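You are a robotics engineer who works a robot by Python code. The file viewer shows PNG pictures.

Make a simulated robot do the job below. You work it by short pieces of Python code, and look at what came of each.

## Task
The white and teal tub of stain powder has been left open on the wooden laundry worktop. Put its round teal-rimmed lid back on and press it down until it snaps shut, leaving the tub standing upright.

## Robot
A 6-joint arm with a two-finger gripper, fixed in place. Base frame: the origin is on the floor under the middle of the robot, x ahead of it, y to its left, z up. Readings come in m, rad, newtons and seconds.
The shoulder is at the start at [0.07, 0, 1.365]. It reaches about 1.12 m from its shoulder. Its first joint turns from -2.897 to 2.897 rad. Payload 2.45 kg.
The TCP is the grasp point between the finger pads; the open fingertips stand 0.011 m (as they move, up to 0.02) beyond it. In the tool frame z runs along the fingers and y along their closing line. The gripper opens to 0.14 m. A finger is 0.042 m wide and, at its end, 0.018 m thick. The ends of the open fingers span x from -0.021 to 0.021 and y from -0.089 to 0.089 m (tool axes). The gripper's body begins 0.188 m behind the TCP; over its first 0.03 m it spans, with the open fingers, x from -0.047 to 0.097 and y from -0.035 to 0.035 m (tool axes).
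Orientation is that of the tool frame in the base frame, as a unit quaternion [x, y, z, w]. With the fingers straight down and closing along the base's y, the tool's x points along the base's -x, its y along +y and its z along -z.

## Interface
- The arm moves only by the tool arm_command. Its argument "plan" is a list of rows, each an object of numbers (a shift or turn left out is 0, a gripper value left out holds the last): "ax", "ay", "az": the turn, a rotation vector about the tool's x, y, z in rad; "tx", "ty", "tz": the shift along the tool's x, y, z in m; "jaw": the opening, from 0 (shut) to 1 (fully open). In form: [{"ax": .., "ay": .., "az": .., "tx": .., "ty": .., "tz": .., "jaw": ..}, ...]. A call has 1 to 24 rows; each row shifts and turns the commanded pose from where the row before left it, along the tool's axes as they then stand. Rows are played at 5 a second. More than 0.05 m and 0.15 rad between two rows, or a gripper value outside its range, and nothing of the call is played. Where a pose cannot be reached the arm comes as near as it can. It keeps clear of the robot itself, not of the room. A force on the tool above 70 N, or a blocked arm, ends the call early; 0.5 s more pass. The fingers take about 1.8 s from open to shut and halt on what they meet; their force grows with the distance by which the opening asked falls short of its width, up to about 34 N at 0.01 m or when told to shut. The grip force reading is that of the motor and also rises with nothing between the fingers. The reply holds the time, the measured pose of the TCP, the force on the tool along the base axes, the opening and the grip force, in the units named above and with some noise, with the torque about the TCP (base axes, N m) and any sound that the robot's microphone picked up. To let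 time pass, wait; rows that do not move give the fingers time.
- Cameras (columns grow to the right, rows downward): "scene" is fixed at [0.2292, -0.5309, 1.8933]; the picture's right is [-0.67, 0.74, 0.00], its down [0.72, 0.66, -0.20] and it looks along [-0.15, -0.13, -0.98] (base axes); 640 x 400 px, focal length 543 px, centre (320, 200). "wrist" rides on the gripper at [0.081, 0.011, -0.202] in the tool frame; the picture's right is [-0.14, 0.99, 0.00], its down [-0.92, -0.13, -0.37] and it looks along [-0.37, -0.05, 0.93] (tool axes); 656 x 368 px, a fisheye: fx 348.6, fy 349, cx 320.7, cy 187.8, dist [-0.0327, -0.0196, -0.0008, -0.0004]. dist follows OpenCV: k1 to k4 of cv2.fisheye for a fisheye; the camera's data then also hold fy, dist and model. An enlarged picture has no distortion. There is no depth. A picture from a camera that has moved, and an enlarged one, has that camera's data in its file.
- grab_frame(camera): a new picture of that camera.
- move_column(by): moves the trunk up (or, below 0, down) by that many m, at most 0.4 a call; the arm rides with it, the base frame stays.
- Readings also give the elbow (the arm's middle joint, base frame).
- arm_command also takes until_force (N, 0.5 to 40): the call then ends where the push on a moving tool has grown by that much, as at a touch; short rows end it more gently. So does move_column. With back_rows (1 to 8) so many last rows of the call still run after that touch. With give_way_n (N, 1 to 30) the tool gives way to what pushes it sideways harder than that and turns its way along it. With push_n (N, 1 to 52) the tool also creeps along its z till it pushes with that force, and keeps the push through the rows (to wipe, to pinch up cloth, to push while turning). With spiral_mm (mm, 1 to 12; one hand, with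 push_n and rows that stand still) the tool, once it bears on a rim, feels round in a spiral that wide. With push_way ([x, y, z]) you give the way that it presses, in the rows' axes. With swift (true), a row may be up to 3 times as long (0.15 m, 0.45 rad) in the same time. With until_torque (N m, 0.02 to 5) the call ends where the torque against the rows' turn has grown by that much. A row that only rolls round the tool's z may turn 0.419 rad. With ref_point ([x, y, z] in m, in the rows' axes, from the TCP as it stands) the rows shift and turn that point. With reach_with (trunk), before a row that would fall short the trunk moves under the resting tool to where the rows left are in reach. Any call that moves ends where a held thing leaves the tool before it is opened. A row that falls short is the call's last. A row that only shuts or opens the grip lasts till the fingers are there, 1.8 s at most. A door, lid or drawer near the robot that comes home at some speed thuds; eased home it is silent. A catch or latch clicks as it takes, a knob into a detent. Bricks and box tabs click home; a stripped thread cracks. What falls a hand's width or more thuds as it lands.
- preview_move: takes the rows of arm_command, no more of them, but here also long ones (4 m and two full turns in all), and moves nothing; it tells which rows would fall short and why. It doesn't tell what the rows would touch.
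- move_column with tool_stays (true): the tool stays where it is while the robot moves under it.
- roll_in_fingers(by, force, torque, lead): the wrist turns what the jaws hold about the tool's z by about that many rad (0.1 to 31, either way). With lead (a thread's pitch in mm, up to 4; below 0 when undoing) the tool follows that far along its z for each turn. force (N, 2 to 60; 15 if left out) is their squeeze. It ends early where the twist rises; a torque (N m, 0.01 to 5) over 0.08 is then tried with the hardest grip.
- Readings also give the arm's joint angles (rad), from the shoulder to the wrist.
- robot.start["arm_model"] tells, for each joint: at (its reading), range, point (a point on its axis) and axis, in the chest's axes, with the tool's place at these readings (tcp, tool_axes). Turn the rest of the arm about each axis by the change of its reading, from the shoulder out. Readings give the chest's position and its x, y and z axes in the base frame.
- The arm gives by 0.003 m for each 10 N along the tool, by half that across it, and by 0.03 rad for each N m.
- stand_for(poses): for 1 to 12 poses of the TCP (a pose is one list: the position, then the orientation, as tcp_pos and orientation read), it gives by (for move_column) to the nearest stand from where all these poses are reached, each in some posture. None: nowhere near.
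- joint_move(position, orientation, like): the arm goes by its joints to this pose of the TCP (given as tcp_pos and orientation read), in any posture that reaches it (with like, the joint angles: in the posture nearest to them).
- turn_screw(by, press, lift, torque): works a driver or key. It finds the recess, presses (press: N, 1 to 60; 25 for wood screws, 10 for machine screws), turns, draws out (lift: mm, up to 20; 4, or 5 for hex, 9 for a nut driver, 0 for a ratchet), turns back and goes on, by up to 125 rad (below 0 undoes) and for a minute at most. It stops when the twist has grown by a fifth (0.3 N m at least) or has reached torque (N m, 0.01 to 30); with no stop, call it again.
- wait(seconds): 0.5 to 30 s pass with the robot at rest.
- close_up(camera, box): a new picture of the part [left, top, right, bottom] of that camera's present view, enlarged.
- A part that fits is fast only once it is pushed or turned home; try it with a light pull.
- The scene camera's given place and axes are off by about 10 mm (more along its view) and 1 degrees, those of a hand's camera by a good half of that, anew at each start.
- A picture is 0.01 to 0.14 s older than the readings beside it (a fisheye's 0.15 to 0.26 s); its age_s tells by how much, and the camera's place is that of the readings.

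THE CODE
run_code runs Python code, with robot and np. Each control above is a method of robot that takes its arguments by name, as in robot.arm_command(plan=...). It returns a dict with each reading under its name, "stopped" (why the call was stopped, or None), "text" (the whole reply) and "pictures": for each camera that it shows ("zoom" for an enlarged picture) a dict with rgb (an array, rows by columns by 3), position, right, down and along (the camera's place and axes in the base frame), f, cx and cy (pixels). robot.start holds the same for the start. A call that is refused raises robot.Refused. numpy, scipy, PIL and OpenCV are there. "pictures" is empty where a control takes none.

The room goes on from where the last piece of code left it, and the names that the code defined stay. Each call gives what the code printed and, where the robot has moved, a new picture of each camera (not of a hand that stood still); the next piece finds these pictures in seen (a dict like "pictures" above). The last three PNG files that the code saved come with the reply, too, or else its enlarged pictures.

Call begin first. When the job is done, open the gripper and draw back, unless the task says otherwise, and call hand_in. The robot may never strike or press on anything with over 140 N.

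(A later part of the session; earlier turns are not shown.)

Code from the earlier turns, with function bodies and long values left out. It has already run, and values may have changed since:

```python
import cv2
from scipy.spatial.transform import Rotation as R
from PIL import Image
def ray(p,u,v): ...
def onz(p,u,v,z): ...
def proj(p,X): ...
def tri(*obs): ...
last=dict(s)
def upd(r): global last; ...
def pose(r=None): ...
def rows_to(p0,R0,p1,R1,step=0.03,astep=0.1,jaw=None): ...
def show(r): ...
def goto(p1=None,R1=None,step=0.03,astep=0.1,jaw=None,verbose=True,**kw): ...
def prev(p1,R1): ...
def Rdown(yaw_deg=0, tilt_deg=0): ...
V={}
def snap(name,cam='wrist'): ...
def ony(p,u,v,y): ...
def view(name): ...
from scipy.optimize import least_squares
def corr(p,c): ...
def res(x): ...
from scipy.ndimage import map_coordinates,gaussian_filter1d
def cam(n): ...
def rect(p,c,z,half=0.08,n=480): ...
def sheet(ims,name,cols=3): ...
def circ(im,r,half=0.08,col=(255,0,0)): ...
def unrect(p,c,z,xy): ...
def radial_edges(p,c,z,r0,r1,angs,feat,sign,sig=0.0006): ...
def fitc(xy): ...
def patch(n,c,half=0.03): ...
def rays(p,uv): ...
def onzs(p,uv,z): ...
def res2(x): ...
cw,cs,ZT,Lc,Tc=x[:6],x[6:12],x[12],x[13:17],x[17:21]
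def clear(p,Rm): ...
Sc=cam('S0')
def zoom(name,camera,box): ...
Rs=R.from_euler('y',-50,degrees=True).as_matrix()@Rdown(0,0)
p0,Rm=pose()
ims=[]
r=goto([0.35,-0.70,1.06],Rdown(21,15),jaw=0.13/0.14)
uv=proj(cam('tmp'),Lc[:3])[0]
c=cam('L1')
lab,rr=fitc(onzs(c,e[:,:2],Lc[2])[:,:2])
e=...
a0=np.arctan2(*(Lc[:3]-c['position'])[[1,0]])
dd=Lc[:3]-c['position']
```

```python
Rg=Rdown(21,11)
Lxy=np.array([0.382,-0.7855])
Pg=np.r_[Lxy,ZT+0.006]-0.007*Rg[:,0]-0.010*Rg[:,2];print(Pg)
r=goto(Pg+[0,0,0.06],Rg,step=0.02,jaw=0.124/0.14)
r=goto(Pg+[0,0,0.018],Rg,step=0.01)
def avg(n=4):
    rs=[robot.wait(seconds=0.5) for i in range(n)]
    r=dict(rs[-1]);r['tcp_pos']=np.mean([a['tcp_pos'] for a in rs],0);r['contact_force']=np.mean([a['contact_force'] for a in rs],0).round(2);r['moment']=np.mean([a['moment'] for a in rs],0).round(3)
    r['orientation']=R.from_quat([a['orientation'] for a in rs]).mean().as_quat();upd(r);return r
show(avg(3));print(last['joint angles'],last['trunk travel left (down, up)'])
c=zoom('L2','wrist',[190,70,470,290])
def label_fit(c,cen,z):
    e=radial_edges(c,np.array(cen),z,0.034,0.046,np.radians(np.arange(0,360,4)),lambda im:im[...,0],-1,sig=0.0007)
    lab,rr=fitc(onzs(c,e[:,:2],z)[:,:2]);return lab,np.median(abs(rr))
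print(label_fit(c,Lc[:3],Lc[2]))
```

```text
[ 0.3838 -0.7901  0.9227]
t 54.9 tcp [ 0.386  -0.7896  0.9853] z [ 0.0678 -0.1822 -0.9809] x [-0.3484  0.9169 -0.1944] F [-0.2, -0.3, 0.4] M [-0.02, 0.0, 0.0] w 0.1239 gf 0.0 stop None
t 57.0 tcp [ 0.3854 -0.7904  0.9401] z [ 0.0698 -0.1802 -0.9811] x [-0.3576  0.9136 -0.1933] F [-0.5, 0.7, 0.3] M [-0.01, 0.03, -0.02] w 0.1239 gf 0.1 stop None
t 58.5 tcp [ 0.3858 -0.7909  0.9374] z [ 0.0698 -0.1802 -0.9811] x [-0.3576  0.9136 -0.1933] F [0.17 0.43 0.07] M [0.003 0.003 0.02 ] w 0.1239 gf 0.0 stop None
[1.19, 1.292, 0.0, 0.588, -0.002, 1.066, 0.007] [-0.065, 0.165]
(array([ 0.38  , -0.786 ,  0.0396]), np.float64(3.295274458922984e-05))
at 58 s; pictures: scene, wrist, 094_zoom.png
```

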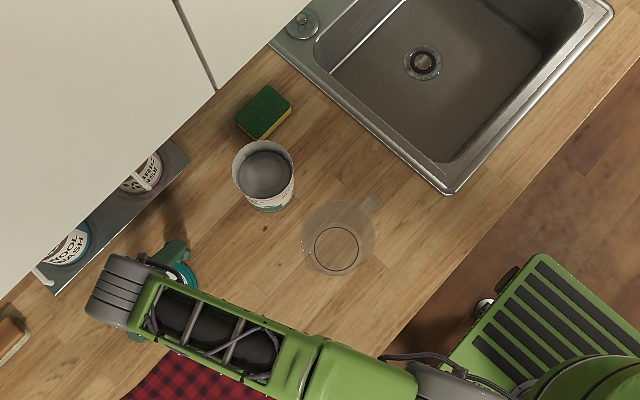

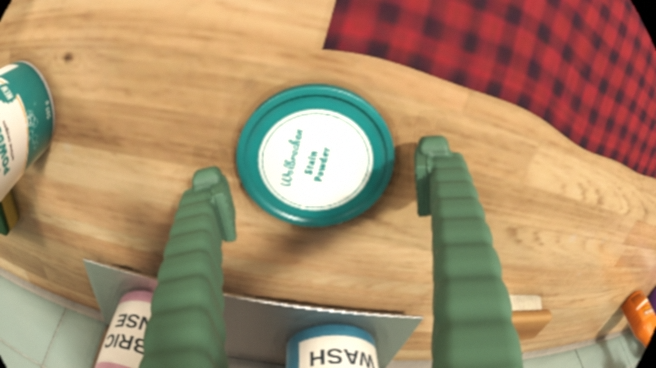

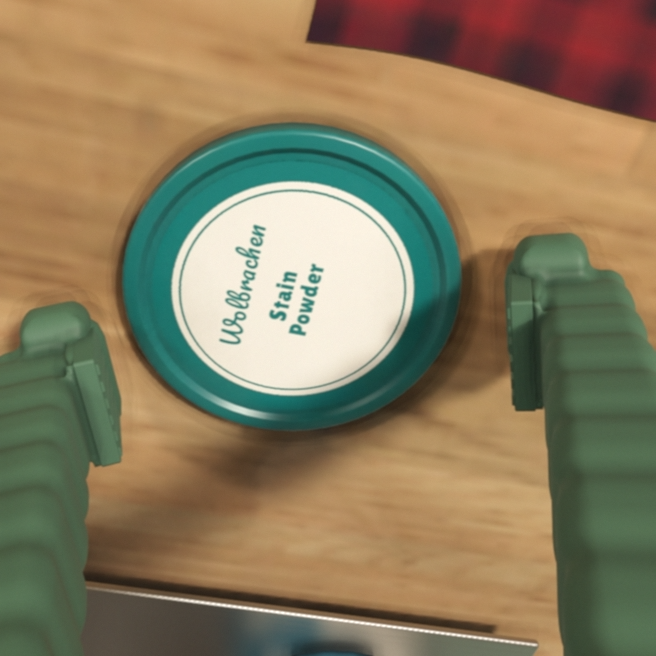

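```python
def shift(d,n=1,extra=0,**kw):
    p0,Rm=pose();t=Rm.T@np.array(d,float)/n
    r=upd(robot.arm_command(plan=[dict(tx=float(t[0]),ty=float(t[1]),tz=float(t[2]))]*n+[{'tx':0.0}]*extra,**kw));return r
Lxy=np.array([0.380,-0.786])
Pg=np.r_[Lxy,ZT+0.006]-0.007*Rg[:,0]-0.010*Rg[:,2]
p0,_=pose();shift([*(Pg-p0)[:2],0],2);show(avg(2))
r=shift([0,0,-0.022],22,until_force=3.0);print(r['text'])
show(avg(2))
c=zoom('L3','wrist',[190,70,470,290]);print(label_fit(c,Lc[:3],Lc[2]))
```

```text
t 60.1 tcp [ 0.3812 -0.7898  0.9383] z [ 0.0698 -0.1802 -0.9811] x [-0.3576  0.9136 -0.1933] F [-0.75  0.1   0.05] M [ 0.005 -0.005  0.   ] w 0.1239 gf 0.1 stop None
time_s: 64.0
tcp_pos: [0.3821, -0.7876, 0.9254]
orientation: [0.561, 0.822, -0.055, 0.08]
contact_force: [-1.2, -0.1, 0.5]
moment: [0.0, 0.02, -0.01]
gripper_width: 0.1239
gripper_force: 0.1
joint angles: [1.194, 1.292, 0.0, 0.623, 0.0, 1.031, 0.003]
elbow: [0.2183, -0.3827, 1.3335]
joints allow a turn about the tool's z of: [2.967, -2.967]
trunk travel left (down, up): [-0.065, 0.165]
chest position: [0.0401, 0.0011, 1.2546]
chest axes: [[1.0, 0.0, 0.0], [0.0, 1.0, 0.0], [0.0, 0.0, 1.0]]
stopped in row 17: the force on the tool changed by as much as was asked; the commanded pose now lies on the row's line, as far along as the tool got
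t 65.0 tcp [ 0.3798 -0.7897  0.9256] z [ 0.0698 -0.1802 -0.9811] x [-0.3576  0.9136 -0.1933] F [ 0.05  0.15 -0.25] M [ 0.045 -0.02  -0.015] w 0.1239 gf 0.3 stop None
(array([ 0.3808, -0.7867,  0.0397]), np.float64(3.2358662726043874e-05))
at 65 s; pictures: scene, wrist, 102_zoom.png
```

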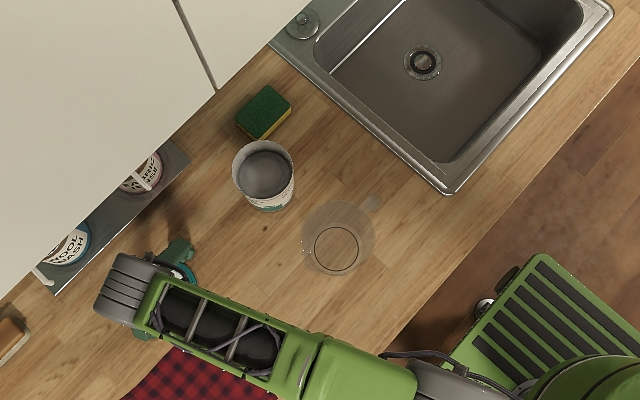

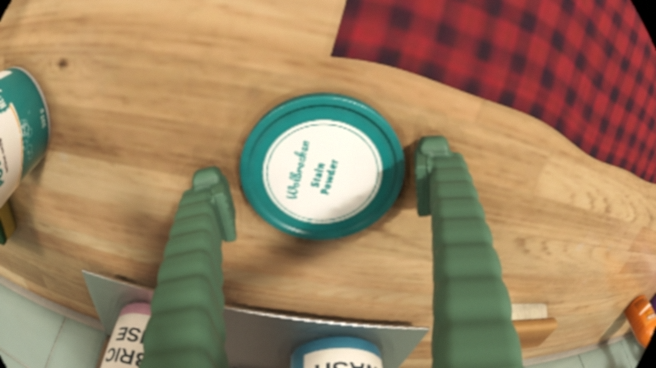

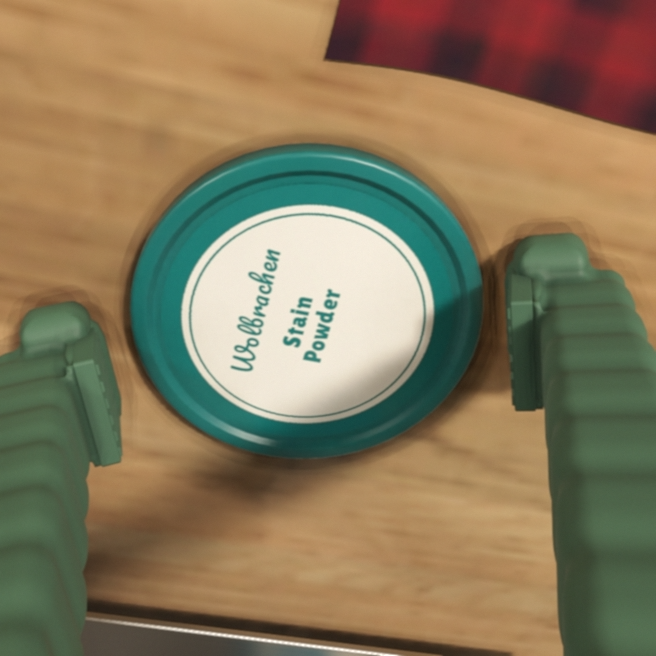

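```python
for w in(0.117,0.111,0.105,0.100):
    r=upd(robot.arm_command(plan=[{'jaw':w/0.14},{'tx':0.0},{'tx':0.0}]));show(avg(1))
c=zoom('L4','wrist',[190,70,470,290]);print(label_fit(c,Lc[:3],Lc[2]))
```

```text
t 66.6 tcp [ 0.3803 -0.7907  0.9258] z [ 0.0721 -0.177  -0.9816] x [-0.3575  0.9142 -0.1911] F [-0.6  0.7  1.5] M [-0.04  0.16 -0.04] w 0.1174 gf 1.3 stop None
t 68.8 tcp [ 0.3809 -0.7878  0.9275] z [ 0.0704 -0.1759 -0.9819] x [-0.3577  0.9144 -0.1894] F [-0.6  1.   2.8] M [0.04 0.04 0.03] w 0.1115 gf 0.1 stop None
t 70.5 tcp [ 0.3798 -0.7894  0.9274] z [ 0.071  -0.1786 -0.9814] x [-0.3576  0.9139 -0.1922] F [ 0.2 -0.1  3.6] M [0.05 0.02 0.03] w 0.1115 gf 16.3 stop None
t 72.1 tcp [ 0.3798 -0.7895  0.9275] z [ 0.071  -0.1786 -0.9814] x [-0.3576  0.9139 -0.1922] F [-0.1  0.3  5. ] M [ 0.03 -0.01  0.04] w 0.1115 gf 32.6 stop None
(array([ 0.3803, -0.788 ,  0.0398]), np.float64(2.4682321782893563e-05))
at 72 s; pictures: scene, wrist, 112_zoom.png
```

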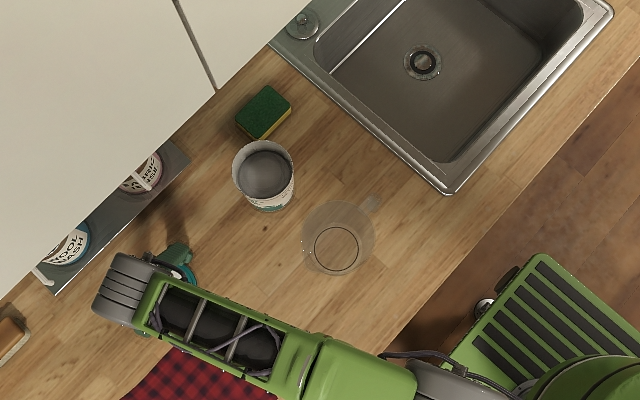

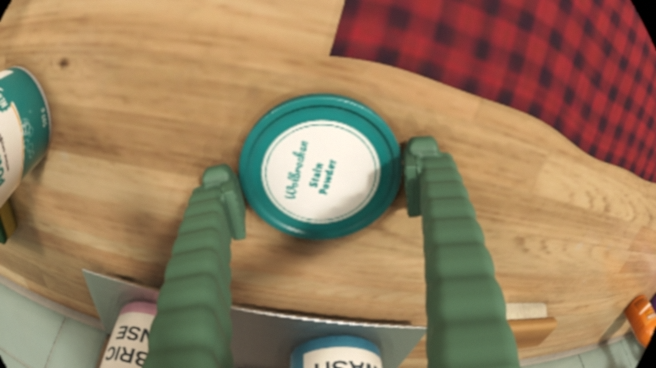

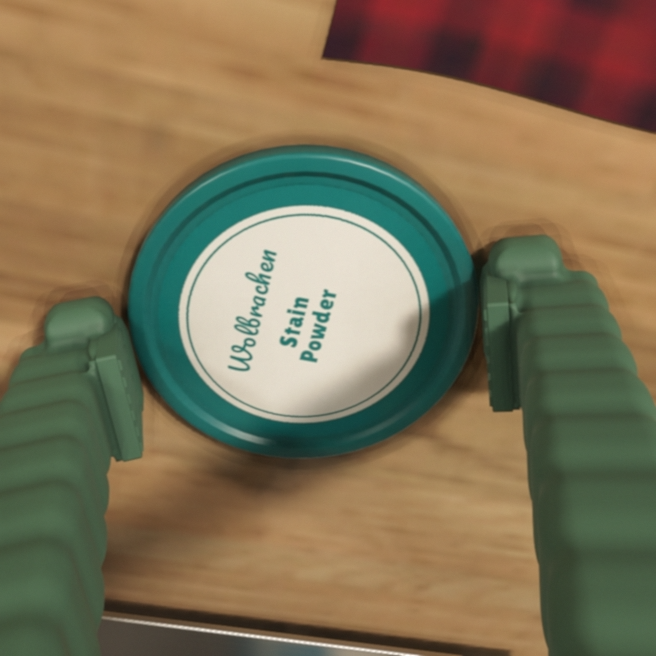

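```python
def camtool(c):
    # camera in the tool frame from nominal mount, independent of pose noise
    p0,Rm=c['tcp'];q=dict(c)
    q['position']=Rm.T@(c['position']-p0)
    for k in('right','down','along'):q[k]=Rm.T@c[k]
    return q
def circle3d(c,uv,r,cen0,n0):
    d=rays(c,uv);o=c['position']
    a=np.cross(n0,[1,0,0.]);a/=np.linalg.norm(a);b=np.cross(n0,a)
    def f(x):
        n=n0+x[3]*a+x[4]*b;n/=np.linalg.norm(n)
        P=o+d*(((x[:3]-o)@n)/(d@n))[:,None]
        return np.linalg.norm(P-x[:3],axis=1)-r
    s_=least_squares(f,[*cen0,0,0],loss='cauchy',f_scale=0.0001,x_scale=[.001,.001,.001,.01,.01])
    n=n0+s_.x[3]*a+s_.x[4]*b;return s_.x[:3],n/np.linalg.norm(n),np.median(abs(s_.fun))
RL=0.0396
def lidpose(c,cen):
    e=radial_edges(c,np.array(cen),cen[2],0.034,0.046,np.radians(np.arange(0,360,2)),lambda im:im[...,0],-1,sig=0.0007)
    return circle3d(c,e[:,:2],RL,np.array(cen),np.array([0,0,1.]))
def intool(c,cen,n):
    M=np.stack([c['right'],c['down'],c['along']],1)
    return M.T@(cen-c['position']),M.T@n
for nm in('L2','L3','L4'):
    c=cam(nm);cen,n,e=lidpose(c,Lc[:3]);print(nm,cen,n,e,intool(c,cen,n))
cen4=cen;p4=pose()[0]
shift([0,0,0.02],8);show(avg(2))
c=zoom('L5','wrist',[190,70,470,290]);cen,n,e=lidpose(c,cen4+pose()[0]-p4);print(cen,n,e,intool(c,cen,n))
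```

```text
L2 [ 0.3799 -0.7859  0.9135] [ 0.0037 -0.      1.    ] 2.8407104365222452e-05 (array([-0.0031, -0.0163,  0.2392]), array([ 0.0286,  0.5375, -0.8428]))
L3 [ 0.3807 -0.7865  0.9136] [0.0025 0.0023 1.    ] 2.459267273916682e-05 (array([ 0.0016, -0.0074,  0.2296]), array([ 0.0273,  0.5373, -0.843 ]))
L4 [ 0.3802 -0.7875  0.9141] [0.0015 0.0031 1.    ] 2.3557130312483465e-05 (array([ 0.0005, -0.0075,  0.2313]), array([ 0.0266,  0.533 , -0.8457]))
t 75.1 tcp [ 0.3806 -0.7887  0.9448] z [ 0.071  -0.1786 -0.9814] x [-0.3576  0.9139 -0.1922] F [-0.7 -0.4  0.1] M [0.01 0.   0.01] w 0.1115 gf 32.8 stop None
[ 0.3794 -0.787   0.9313] [0.0008 0.0018 1.    ] 2.463839990307637e-05 (array([ 0.0005, -0.0075,  0.2313]), array([ 0.0261,  0.5329, -0.8458]))
at 75 s; pictures: scene, wrist, 117_zoom.png
```

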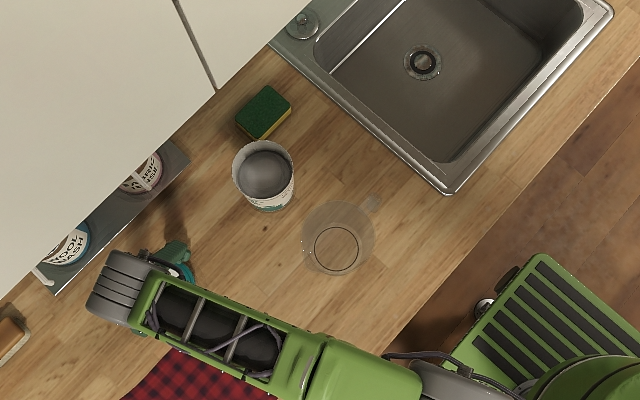

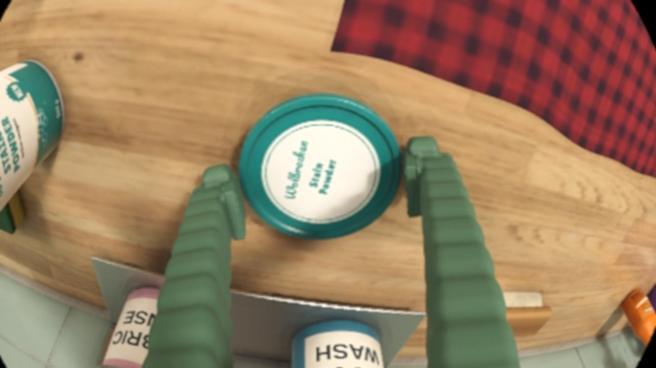

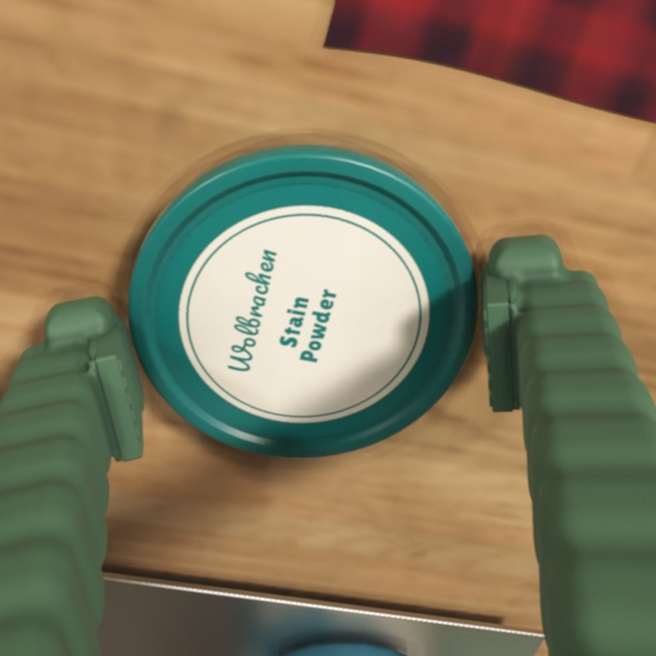

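```python
print('nozzle',tri((cam('b5'),1222/2,541/2),(cam('b0'),1141/2,526/2),(cam('b6'),1272/2,67/2)))
p0,Rm=pose();LIDT=Rm.T@(cen-p0);LIDN=Rm.T@n;print('lid in tool',LIDT,LIDN)
Rp=Rdown(3,11)
goto([0.36,-0.76,0.99],Rdown(18,11),step=0.015);avg(1)
goto([0.29,-0.76,1.075],Rp,step=0.015,astep=0.05);show(avg(1))
print(clear([0.116,-0.79,1.07],Rp));prev([0.116,-0.79,1.07],Rp)
print(last['joint angles'],last['elbow'])
c=zoom('T1','wrist',[0,40,330,330])
```

```text
nozzle (array([ 0.4316, -0.8281,  1.1761]), [0.0003, 0.001, 0.0009])
lid in tool [ 0.0046 -0.0006  0.013 ] [-0.1908  0.0024 -0.9816]
t 76.3 tcp [ 0.3577 -0.7593  0.9918] z [ 0.06   -0.1715 -0.9833] x [-0.3044  0.935  -0.1817] F [-0.8, -0.5, -0.3] M [0.02, 0.0, 0.01] w 0.1115 gf 32.4 stop None
t 78.9 tcp [ 0.2928 -0.7596  1.0752] z [ 0.0102 -0.1941 -0.9809] x [-0.0459  0.9799 -0.1943] F [0.2, 0.4, -1.0] M [0.0, 0.04, -0.01] w 0.1115 gf 32.2 stop None
t 79.4 tcp [ 0.2932 -0.7597  1.075 ] z [ 0.0102 -0.1968 -0.9804] x [-0.0459  0.9793 -0.1971] F [ 0.6  0.1 -0.7] M [ 0.   -0.01  0.02] w 0.1115 gf 32.6 stop None
0.078
every row is in reach
[1.265, 0.92, 0.0, 0.981, -0.058, 1.051, 0.281] [0.1746, -0.3405, 1.4753]
at 79 s; pictures: scene, wrist, 124_zoom.png
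```

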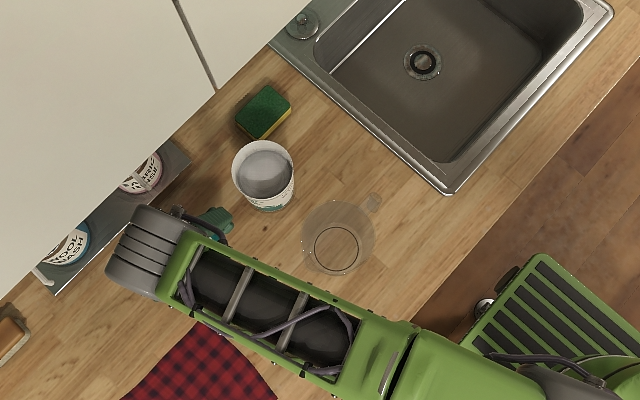

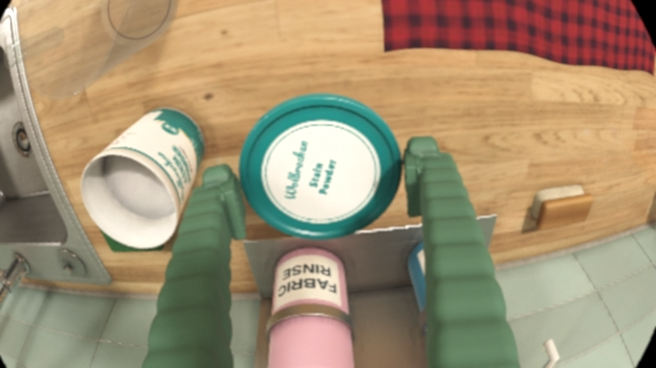

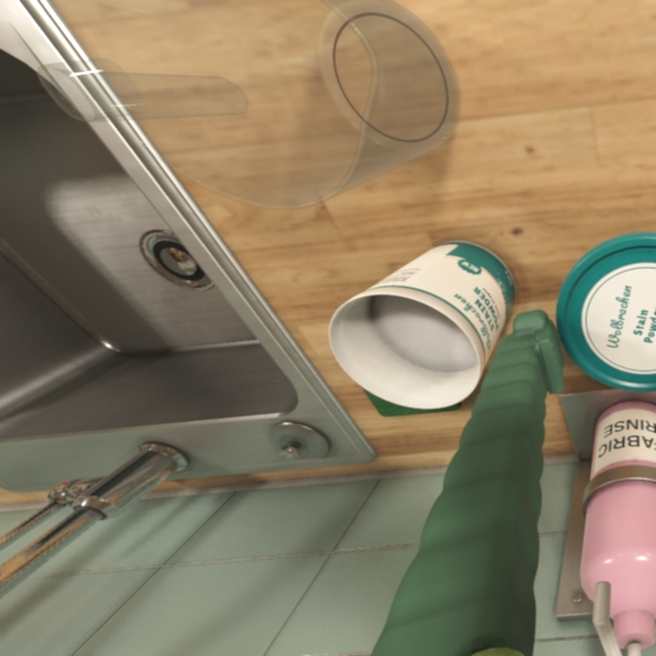

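```python
avg(3);snap('tmp');uv=proj(cam('tmp'),Tc[:3])[0]
c=zoom('T2','wrist',[uv[0]-62,uv[1]-62,uv[0]+62,uv[1]+62])
a0=np.arctan2(*(Tc[:3]-c['position'])[[1,0]])
e=radial_edges(c,Tc[:3],Tc[2],0.047,0.058,a0+np.radians(np.arange(-90,91,3)),lambda im:im[...,2],-1,sig=0.0003)
print(fitc(onzs(c,e[:,:2],Tc[2])[:,:2])[0])
Image.fromarray(circ(rect(c,Tc[:3],Tc[2],0.07,700),0.052,0.07)).save('t2.png')
hov=np.r_[Tc[:2],Tc[2]+0.007+0.018]-Rp@LIDT;print(hov,clear(hov,Rp))
goto([0.2,-0.775,hov[2]],Rp,step=0.015);avg(1)
goto(hov,Rp,step=0.012);show(avg(4));print(last['joint angles'],last['elbow'])
c=zoom('H1','wrist',[220,50,420,250])
Image.fromarray(c['rgb']).save('h1.png')
```

```text
[ 0.1143 -0.7853  0.052 ]
[ 0.1166 -0.7866  1.0699] 0.078
t 82.8 tcp [ 0.1991 -0.7755  1.0699] z [ 0.0068 -0.1898 -0.9818] x [-0.0561  0.9802 -0.1899] F [-0.4, 0.4, 0.0] M [-0.02, 0.04, -0.03] w 0.1115 gf 32.5 stop None
t 85.3 tcp [ 0.1156 -0.7858  1.0697] z [ 0.0088 -0.1898 -0.9818] x [-0.0474  0.9806 -0.19  ] F [1.3, -0.7, 0.4] M [0.01, 0.02, -0.02] w 0.1115 gf 32.6 stop None
t 87.3 tcp [ 0.1159 -0.7854  1.0699] z [ 0.0078 -0.1888 -0.982 ] x [-0.0486  0.9808 -0.189 ] F [-0.03  0.28 -0.02] M [ 0.01  -0.002  0.002] w 0.1115 gf 31.9 stop None
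[1.511, 0.909, 0.0, 1.012, -0.003, 1.028, 0.012] [0.0909, -0.3501, 1.4767]
at 87 s; pictures: scene, wrist, t2.png, h1.png
```

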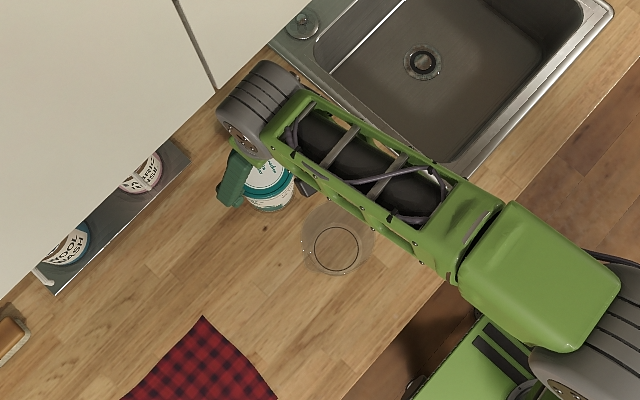

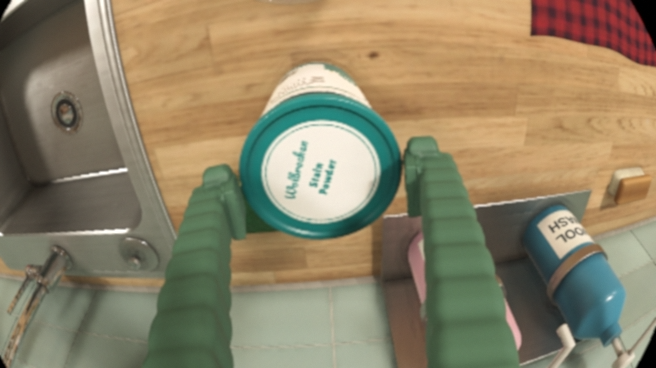

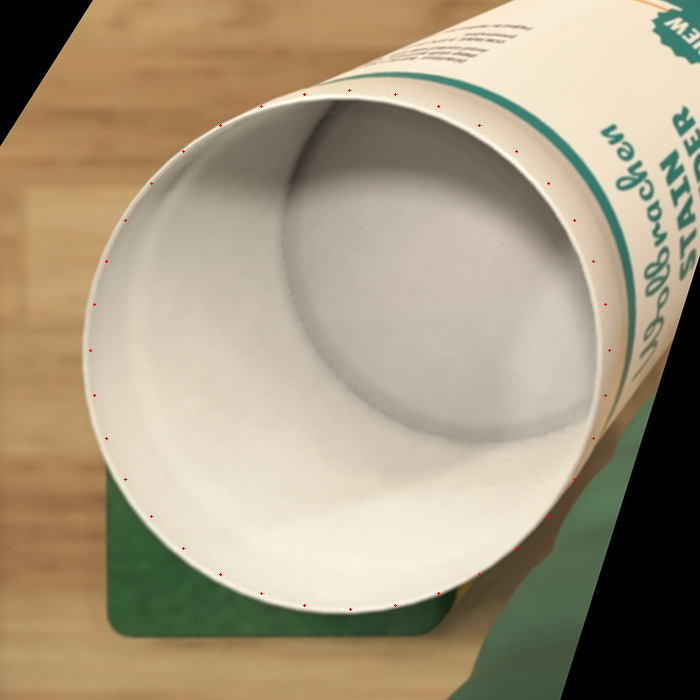

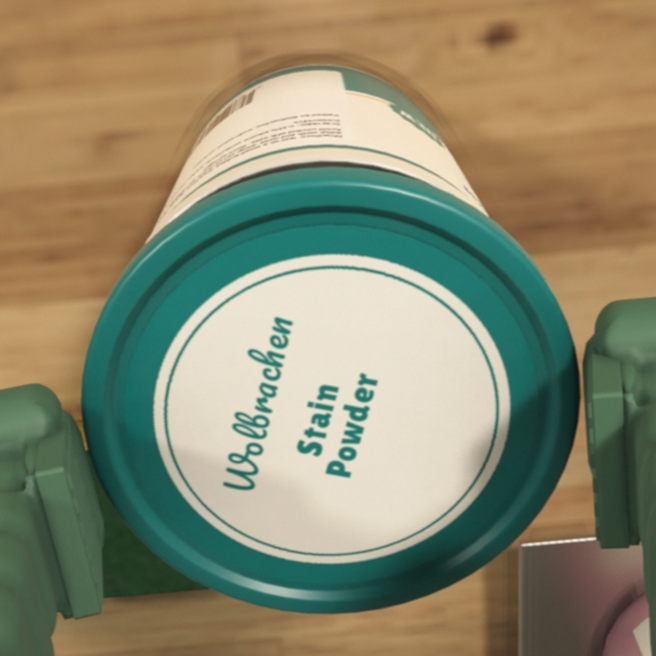

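```python
def zoom_avg(name,box,n=5):
    avg(n);c=zoom(name,'wrist',box)
    p0,Rm=pose();q=V[name]
    M=np.stack([q['right'],q['down'],q['along']],1)
    q['raw_position']=q['position'].copy()
    return c
shift([0,-0.03,0],5);show(avg(3))
c=zoom('H2','wrist',[220,40,420,240])
cen,n,e=lidpose(c,pose()[0]+pose()[1]@LIDT);print('lid',cen,n,e,intool(c,cen,n))
Image.fromarray(circ(rect(c,Tc[:3],Tc[2],0.07,900),0.052,0.07)).save('t2.png')
```

```text
t 90.3 tcp [ 0.1153 -0.814   1.0698] z [ 0.0133 -0.194  -0.9809] x [-0.0484  0.9797 -0.1944] F [-0.17  0.17 -0.1 ] M [0. 0. 0.] w 0.1115 gf 32.0 stop None
lid [ 0.1161 -0.8144  1.0563] [-0.0008  0.0054  1.    ] 2.4542311756296786e-05 (array([ 0.0005, -0.0075,  0.2318]), array([ 0.0268,  0.5324, -0.8461]))
at 90 s; pictures: scene, wrist, t2.png
```

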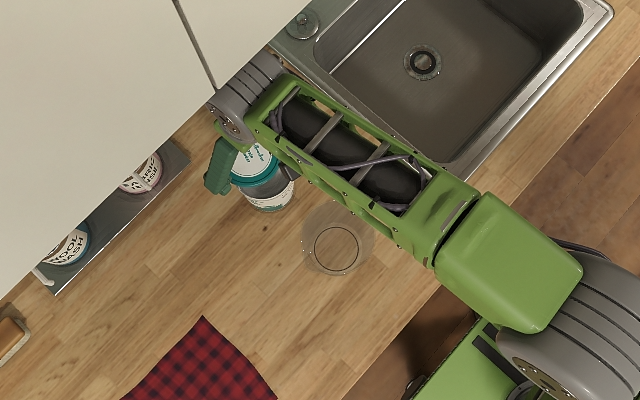

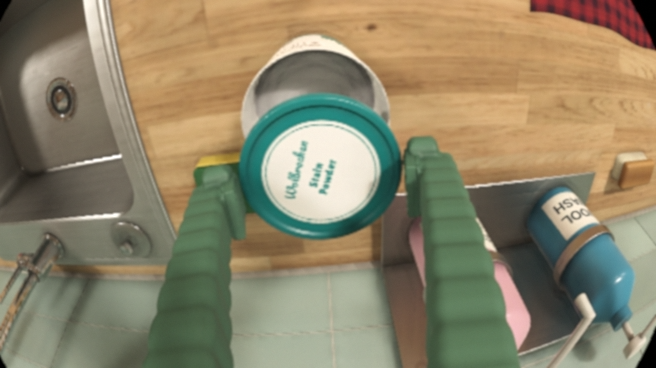

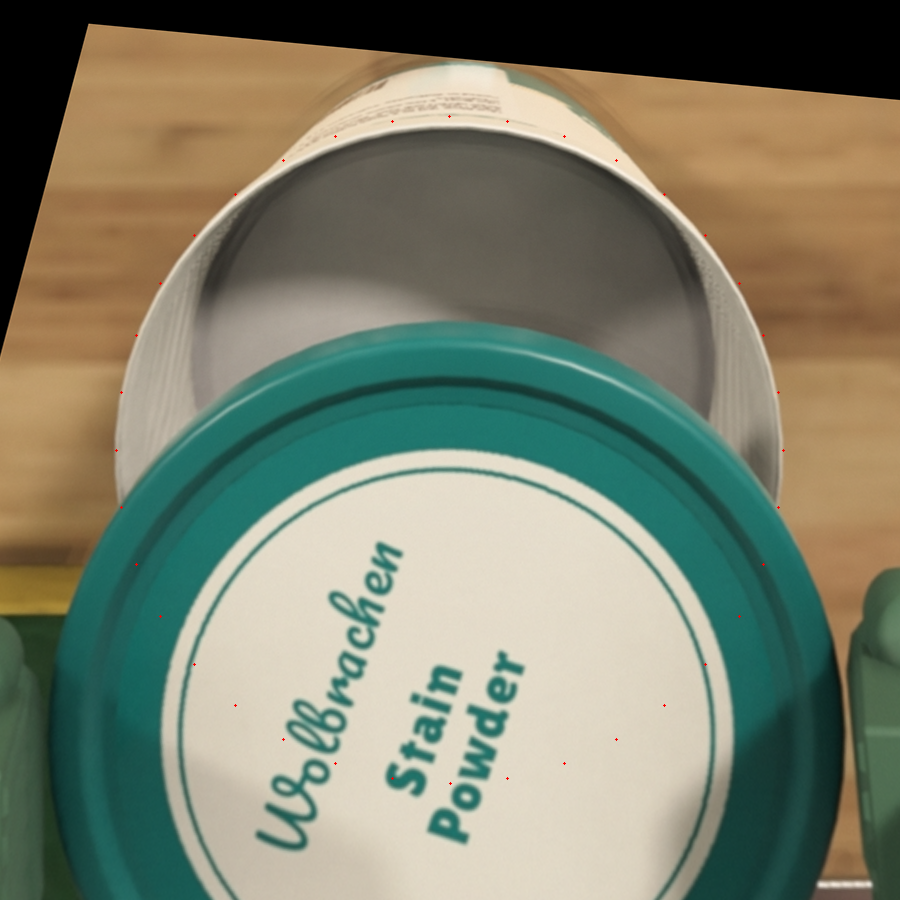

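```python
c=cam('H2')
eo=radial_edges(c,Tc[:3],Tc[2],0.0495,0.055,np.radians(np.r_[np.arange(-6,42,2),np.arange(138,186,2)]),lambda im:im[...,2],-1,sig=0.0002)
ei=radial_edges(c,Tc[:3],Tc[2],0.048,0.0525,np.radians(np.arange(54,128,2)),lambda im:im[...,2],1,sig=0.0002)
Po,Pi=onzs(c,eo[:,:2],Tc[2])[:,:2],onzs(c,ei[:,:2],Tc[2])[:,:2]
f=lambda x:np.r_[np.hypot(*(Po-x[:2]).T)-x[2],np.hypot(*(Pi-x[:2]).T)-x[2]+0.0009]
s_=least_squares(f,[*Tc[:2],0.052],loss='cauchy',f_scale=0.0001);print(s_.x,np.median(abs(s_.fun)))
T2=np.r_[s_.x[:2],Tc[2]];RT=s_.x[2]
d=T2[:2]-cen[:2];print(d)
shift([d[0],d[1],0],5);show(avg(4))
def check(name):
    c=zoom(name,'wrist',[220,50,420,250])
    cen,n,e=lidpose(c,pose()[0]+pose()[1]@LIDT);print('lid',cen,n,'in cam',intool(c,cen,n)[0],'lid-tub',(cen-T2).round(4))
    return c,cen,n
c,cen,n=check('H3')
im=rect(c,np.r_[cen[:2],0],Tc[2],0.07,1000);Image.fromarray(circ(im,RT,0.07)).save('t2.png')
```

```text
[ 0.1158 -0.7855  0.052 ] 4.218920344802035e-05
[-0.0003  0.0289]
t 93.6 tcp [ 0.1133 -0.7861  1.0688] z [ 0.0133 -0.194  -0.9809] x [-0.0484  0.9797 -0.1944] F [-0.38  0.03 -0.12] M [-0.002  0.008 -0.012] w 0.1115 gf 32.3 stop None
lid [ 0.1153 -0.7852  1.0554] [-0.0026  0.0051  1.    ] in cam [ 0.0005 -0.0075  0.2318] lid-tub [-0.0004  0.0003  0.024 ]
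at 94 s; pictures: scene, wrist, t2.png
```

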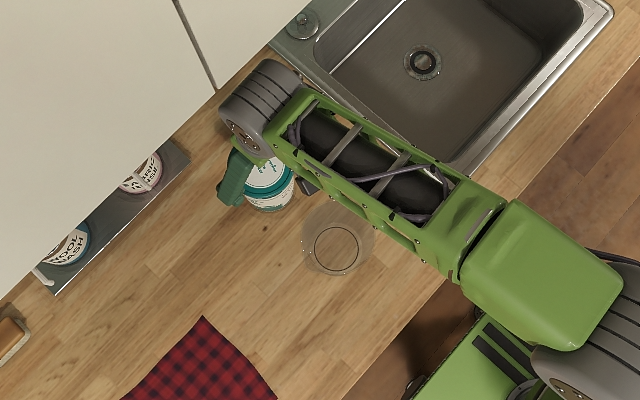

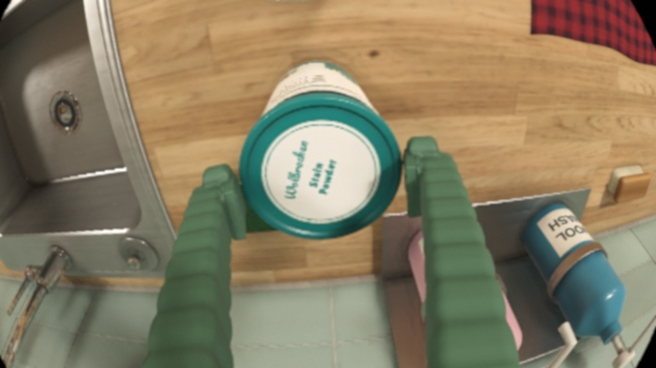

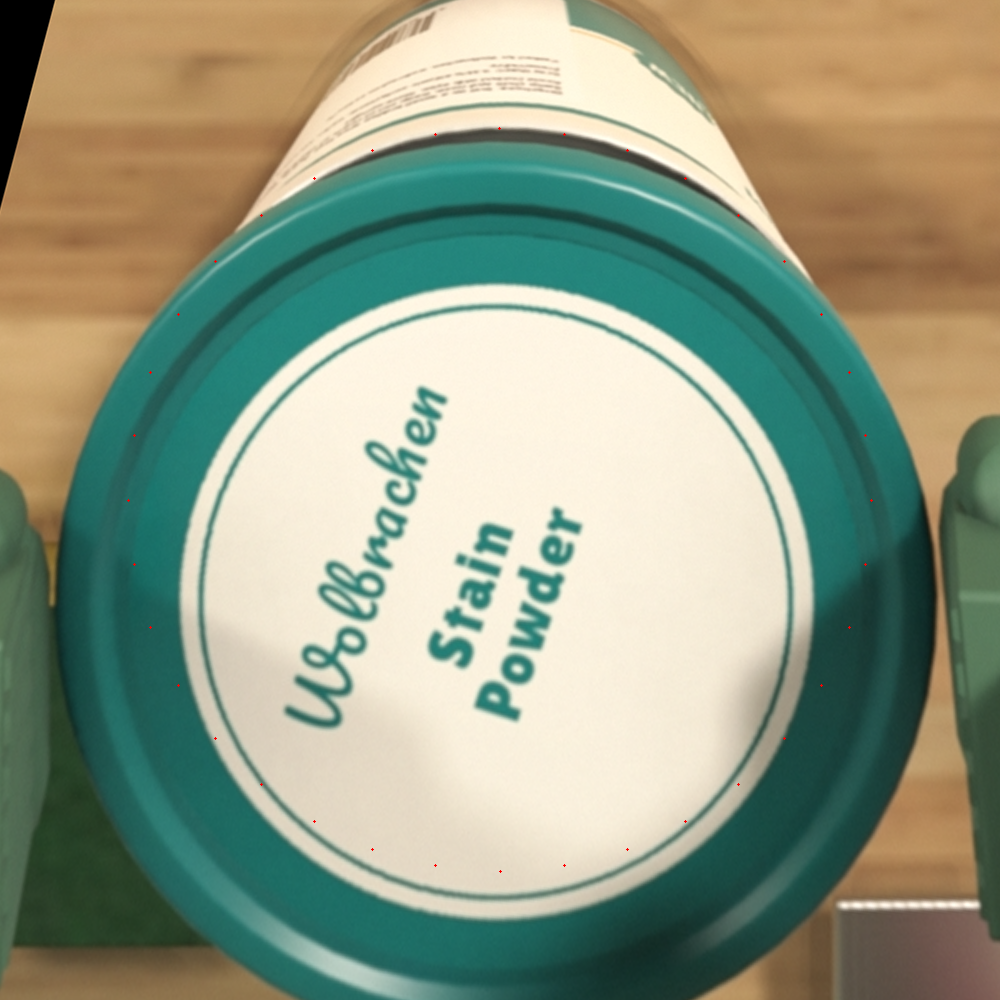

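```python
def arcfit(c,cen,a0=62,a1=118):
    ei=radial_edges(c,np.r_[cen[:2],0],Tc[2],0.048,0.055,np.radians(np.arange(a0,a1,1.)),lambda im:im[...,0],1,sig=0.00015)
    ei=ei[ei[:,2]>0.5*np.median(ei[:,2])]
    Pi=onzs(c,ei[:,:2],Tc[2])[:,:2]
    s_=least_squares(lambda x:np.hypot(*(Pi-x).T)-(RT-0.0009),cen[:2],loss='cauchy',f_scale=0.0001)
    return s_.x,np.median(abs(s_.fun)),len(ei)
t,e,k=arcfit(c,cen,58,112);print(t,e,k,t-cen[:2])
c1=cam('H1');cen1,n1,_=lidpose(c1,np.array([0.1159,-0.7835,1.056]));t1,e,k=arcfit(c1,cen1,65,112);print('H1',cen1,t1,t1-cen1[:2],e)
d=t-cen[:2]
shift([d[0],d[1],0],2);show(avg(3))
c,cen,n=check('H4');t,e,k=arcfit(c,cen,62,115);print(t,e,k,t-cen[:2])
# green line under the rim as a second reference
def green(c,cen,z,r0,r1,a0,a1):
    rs=np.arange(r0,r1,0.00005);out=[]
    img=c['rgb'][...,0].astype(float)
    for a in np.radians(np.arange(a0,a1,1.)):
        uv=unrect(c,cen,z,cen[:2]+rs[:,None]*[np.cos(a),np.sin(a)])
        v=gaussian_filter1d(map_coordinates(img,[uv[:,1]-.5,uv[:,0]-.5],order=1),3);i=v.argmin()
        if 2<i<len(rs)-3: out.append(uv[i])
    return np.array(out)
g4=green(c,np.r_[t,0],Tc[2],0.0535,0.0575,62,118)
cT=cam('T2');gT=green(cT,np.array([0.1143,-0.7853,0]),Tc[2],0.055,0.064,0,70)
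def fg(x):
    cT2=np.array([0.1143,-0.7853])
    return np.r_[np.hypot(*(onzs(c,g4,x[0])[:,:2]-t).T)-x[1],np.hypot(*(onzs(cT,gT,x[0])[:,:2]-cT2).T)-x[1]]
sg=least_squares(fg,[1.02,0.051],loss='cauchy',f_scale=0.0001);print('green z,r',sg.x,np.median(abs(sg.fun)))
```

```text
[ 0.116  -0.7842] 1.908864629703022e-05 54 [0.0007 0.0009]
H1 [ 0.1168 -0.7841  1.0552] [ 0.1162 -0.7838] [-0.0006  0.0003] 3.0863084124296836e-05
t 95.9 tcp [ 0.1152 -0.7868  1.0704] z [ 0.0133 -0.194  -0.9809] x [-0.0484  0.9797 -0.1944] F [0.23 0.   0.33] M [ 0.    -0.013 -0.03 ] w 0.1115 gf 32.2 stop None
lid [ 0.1156 -0.7866  1.0569] [-0.0014  0.0069  1.    ] in cam [ 0.0005 -0.0075  0.2317] lid-tub [-0.0002 -0.0011  0.0256]
[ 0.1155 -0.7865] 1.9944420210346592e-05 53 [-0.      0.0001]
green z,r [1.0182 0.0508] 3.0307073999778777e-05
at 96 s; pictures: scene, wrist, 157_zoom.png
```

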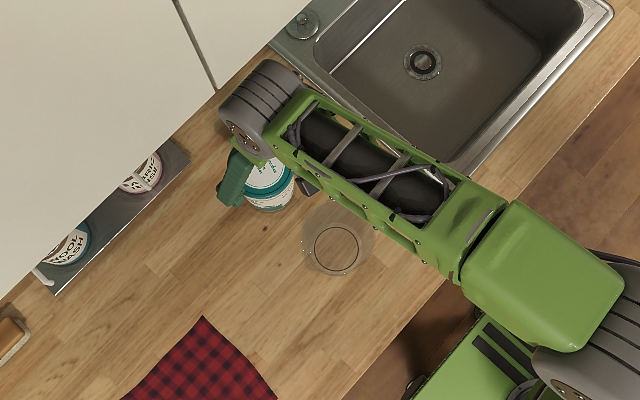

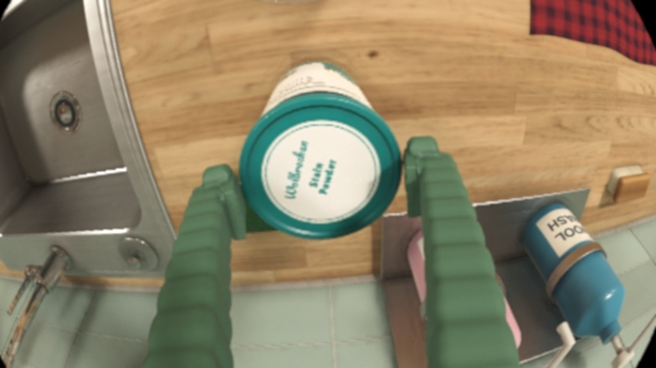

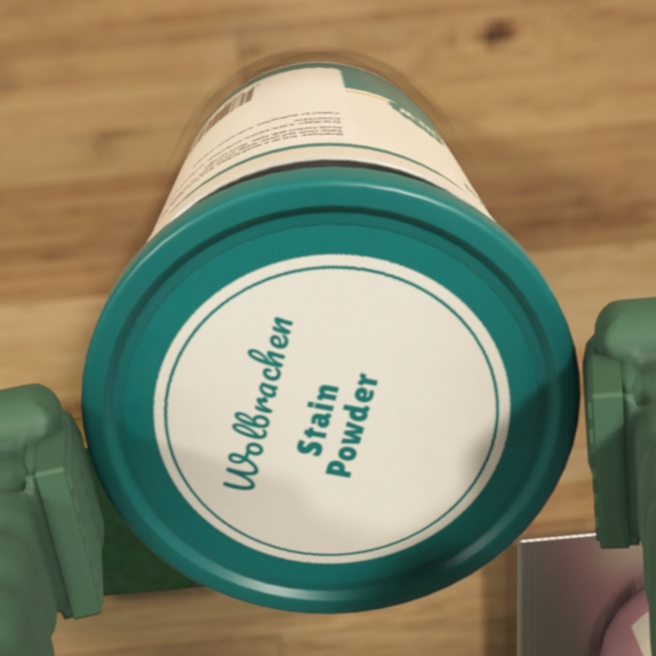

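```python
shift([0,0,-0.012],6);show(avg(2))
r=shift([0,0,-0.016],16,until_force=5.0);print(r['text'])
show(avg(4))
c,cen,n=check('H5')
```

```text
t 98.3 tcp [ 0.1169 -0.7856  1.0577] z [ 0.0133 -0.194  -0.9809] x [-0.0484  0.9797 -0.1944] F [ 0.   -0.15 -0.35] M [-0.015 -0.015  0.02 ] w 0.1115 gf 32.0 stop None
time_s: 100.8
tcp_pos: [0.1159, -0.7863, 1.0511]
orientation: [0.686, 0.721, -0.068, 0.07]
contact_force: [0.4, -0.4, -0.9]
moment: [0.01, 0.04, -0.03]
gripper_width: 0.1115
gripper_force: 32.2
joint angles: [1.51, 0.92, 0.0, 1.04, -0.005, 0.986, 0.014]
elbow: [0.0905, -0.3553, 1.4728]
joints allow a turn about the tool's z of: [2.967, -2.967]
trunk travel left (down, up): [-0.065, 0.165]
chest position: [0.04, -0.0002, 1.256]
chest axes: [[1.0, 0.0, 0.0], [0.0, 1.0, 0.0], [0.0, 0.0, 1.0]]
stopped in row 10: the force on the tool changed by as much as was asked; the commanded pose now lies on the row's line, as far along as the tool got
t 102.8 tcp [ 0.1159 -0.7863  1.0512] z [ 0.0076 -0.1941 -0.981 ] x [-0.049   0.9797 -0.1942] F [-0.03  0.12  0.38] M [ 0.     0.02  -0.005] w 0.1115 gf 32.0 stop None
lid [ 0.1162 -0.7848  1.0387] [0.0042 0.0036 1.    ] in cam [ 0.0005 -0.0075  0.2318] lid-tub [0.0004 0.0007 0.0074]
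at 103 s; pictures: scene, wrist, 167_zoom.png
```

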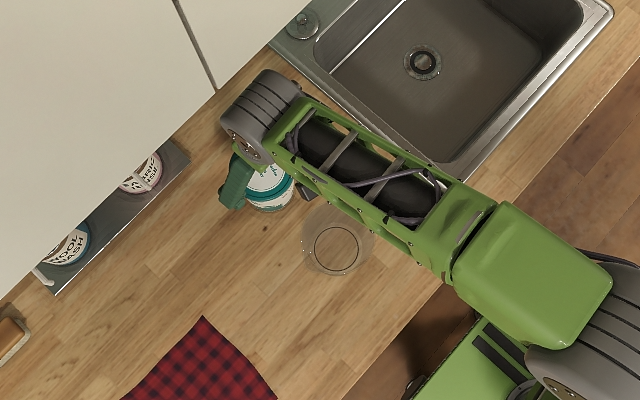

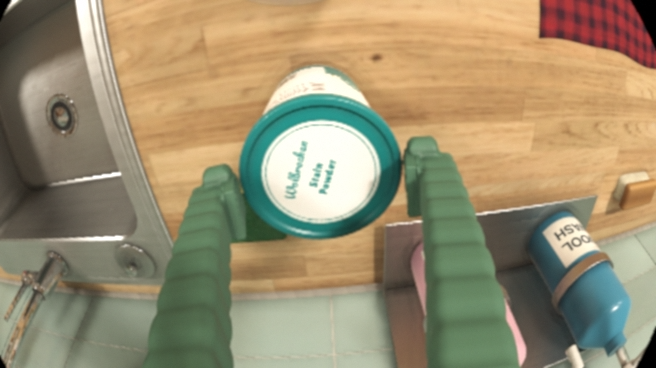

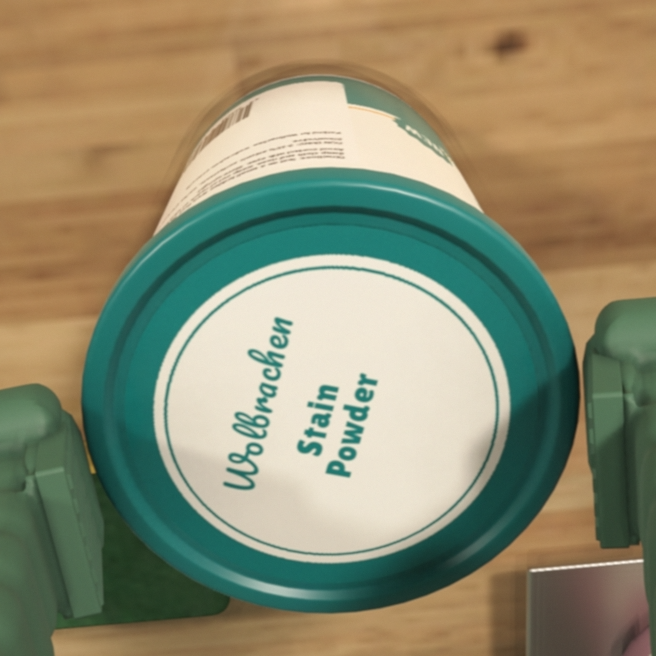

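```python
def extra(r):
    known=('time_s','tcp_pos','orientation','contact_force','moment','gripper_','joint','elbow','trunk','chest')
    return [l for l in r['text'].split('\n') if not l.startswith(known)]
for i in range(10):
    r=shift([0,0,-0.002],2,extra=3);x_=extra(r)
    print(i,r['tcp_pos'],r['contact_force'],r['moment'],r['gripper_width'],x_)
    if r['stopped'] or r['contact_force'][2]>22 or any(w in r['text'] for w in('click','snap')):break
show(avg(2))
c,cen,n=check('H6')
```

```text
0 [0.1157, -0.787, 1.0494] [0.2, -0.1, 0.0] [0.02, -0.01, -0.02] 0.1115 ['mean force: [-0.11, -0.22, 0.15]']
1 [0.1178, -0.7861, 1.047] [-0.7, -1.1, 0.1] [-0.04, 0.01, 0.02] 0.1115 ['mean force: [-0.77, -0.15, 0.15]']
2 [0.1164, -0.788, 1.0467] [0.9, -0.2, 3.0] [0.02, -0.04, -0.02] 0.1115 ['mean force: [-0.01, -0.16, 1.79]']
3 [0.1164, -0.788, 1.0467] [0.3, -0.3, 6.6] [0.06, -0.06, 0.0] 0.1115 ['mean force: [0.11, 0.09, 5.84]']
4 [0.1163, -0.7879, 1.0467] [1.2, 0.1, 7.9] [0.02, -0.05, -0.02] 0.1115 ['mean force: [1.41, -1.23, 7.39]']
5 [0.1163, -0.7878, 1.0467] [0.2, -1.5, 12.6] [0.11, -0.03, 0.0] 0.1115 ['mean force: [0.23, -1.85, 12.23]']
6 [0.1162, -0.7878, 1.0467] [1.8, 0.3, 15.2] [0.06, -0.05, -0.01] 0.1115 ['mean force: [1.67, 0.29, 15.4]', 'heard: snap']
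t 111.5 tcp [ 0.1162 -0.7878  1.0467] z [ 0.0118 -0.1983 -0.9801] x [-0.0471  0.9789 -0.1986] F [ 1.35  0.   15.8 ] M [ 0.05  -0.05   0.015] w 0.1115 gf 32.1 stop None
lid [ 0.117  -0.7858  1.0322] [0.0027 0.0013 1.    ] in cam [ 0.0005 -0.0076  0.2318] lid-tub [ 0.0012 -0.0003  0.0009]
at 112 s; pictures: scene, wrist, 178_zoom.png
```

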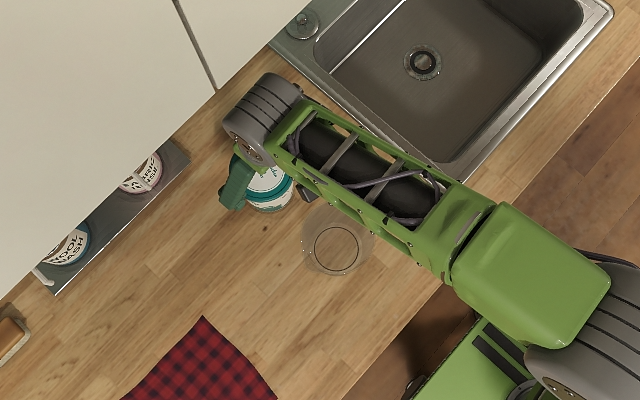

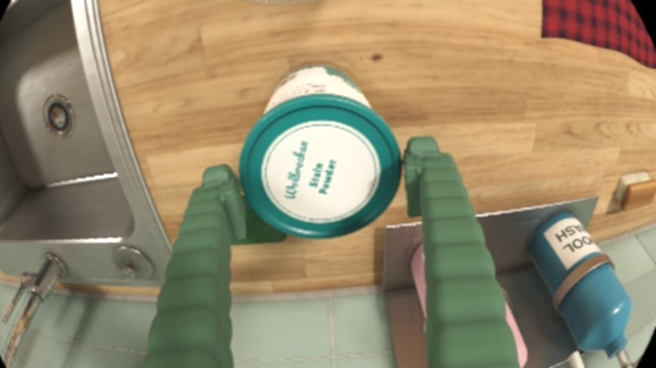

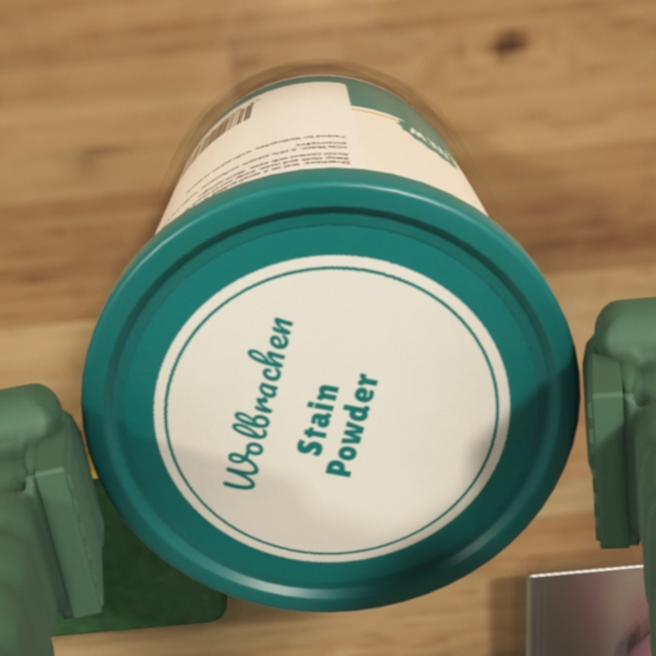

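```python
for i in range(3):
    r=shift([0,0,-0.002],2,extra=3);print('press',r['tcp_pos'],extra(r))
    if r['stopped']:break
for i in range(16):
    fz=last['contact_force'][2]
    r=shift([0,0,0.002 if fz>5 else 0.001],2,extra=4);m=[l for l in r['text'].split('\n') if l.startswith('mean force')]
    print('ease',r['tcp_pos'],extra(r))
    mf=eval(m[0].split(':')[1]) if m else r['contact_force']
    if r['stopped'] or mf[2]<-1.5 or r['tcp_pos'][2]>1.049:break
show(avg(3))
c,cen,n=check('H7')
```

```text
press [0.1163, -0.7878, 1.0467] ['mean force: [-0.1, 2.85, 19.15]']
press [0.1163, -0.7879, 1.0467] ['mean force: [0.18, 2.76, 20.67]']
press [0.1163, -0.7879, 1.0467] ['mean force: [0.13, 3.33, 24.21]']
ease [0.1163, -0.7878, 1.0467] ['mean force: [0.02, -0.8, 22.39]']
ease [0.1163, -0.7878, 1.0467] ['mean force: [0.24, -1.59, 17.03]']
ease [0.1163, -0.7878, 1.0467] ['mean force: [-1.06, 0.3, 15.44]']
ease [0.1163, -0.7878, 1.0467] ['mean force: [-0.98, -0.06, 12.05]']
ease [0.1163, -0.7878, 1.0468] ['mean force: [1.42, -0.88, 8.75]']
ease [0.1152, -0.7858, 1.0476] ['mean force: [1.81, -0.9, 4.44]']
ease [0.1152, -0.7858, 1.0476] ['mean force: [0.26, -0.33, 2.37]']
ease [0.1152, -0.7858, 1.0476] ['mean force: [0.39, -0.58, 2.54]']
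ease [0.1148, -0.7862, 1.0459] ['mean force: [0.39, 0.39, -2.17]']
t 128.0 tcp [ 0.1149 -0.7864  1.0459] z [ 0.0074 -0.1941 -0.9809] x [-0.0462  0.9799 -0.1943] F [-0.9   0.13 -3.03] M [-0.02  -0.053  0.01 ] w 0.1115 gf 32.3 stop None
lid [ 0.1165 -0.7859  1.033 ] [0.0041 0.002  1.    ] in cam [ 0.0005 -0.0075  0.2318] lid-tub [ 0.0008 -0.0004  0.0017]
at 128 s; pictures: scene, wrist, 195_zoom.png
```

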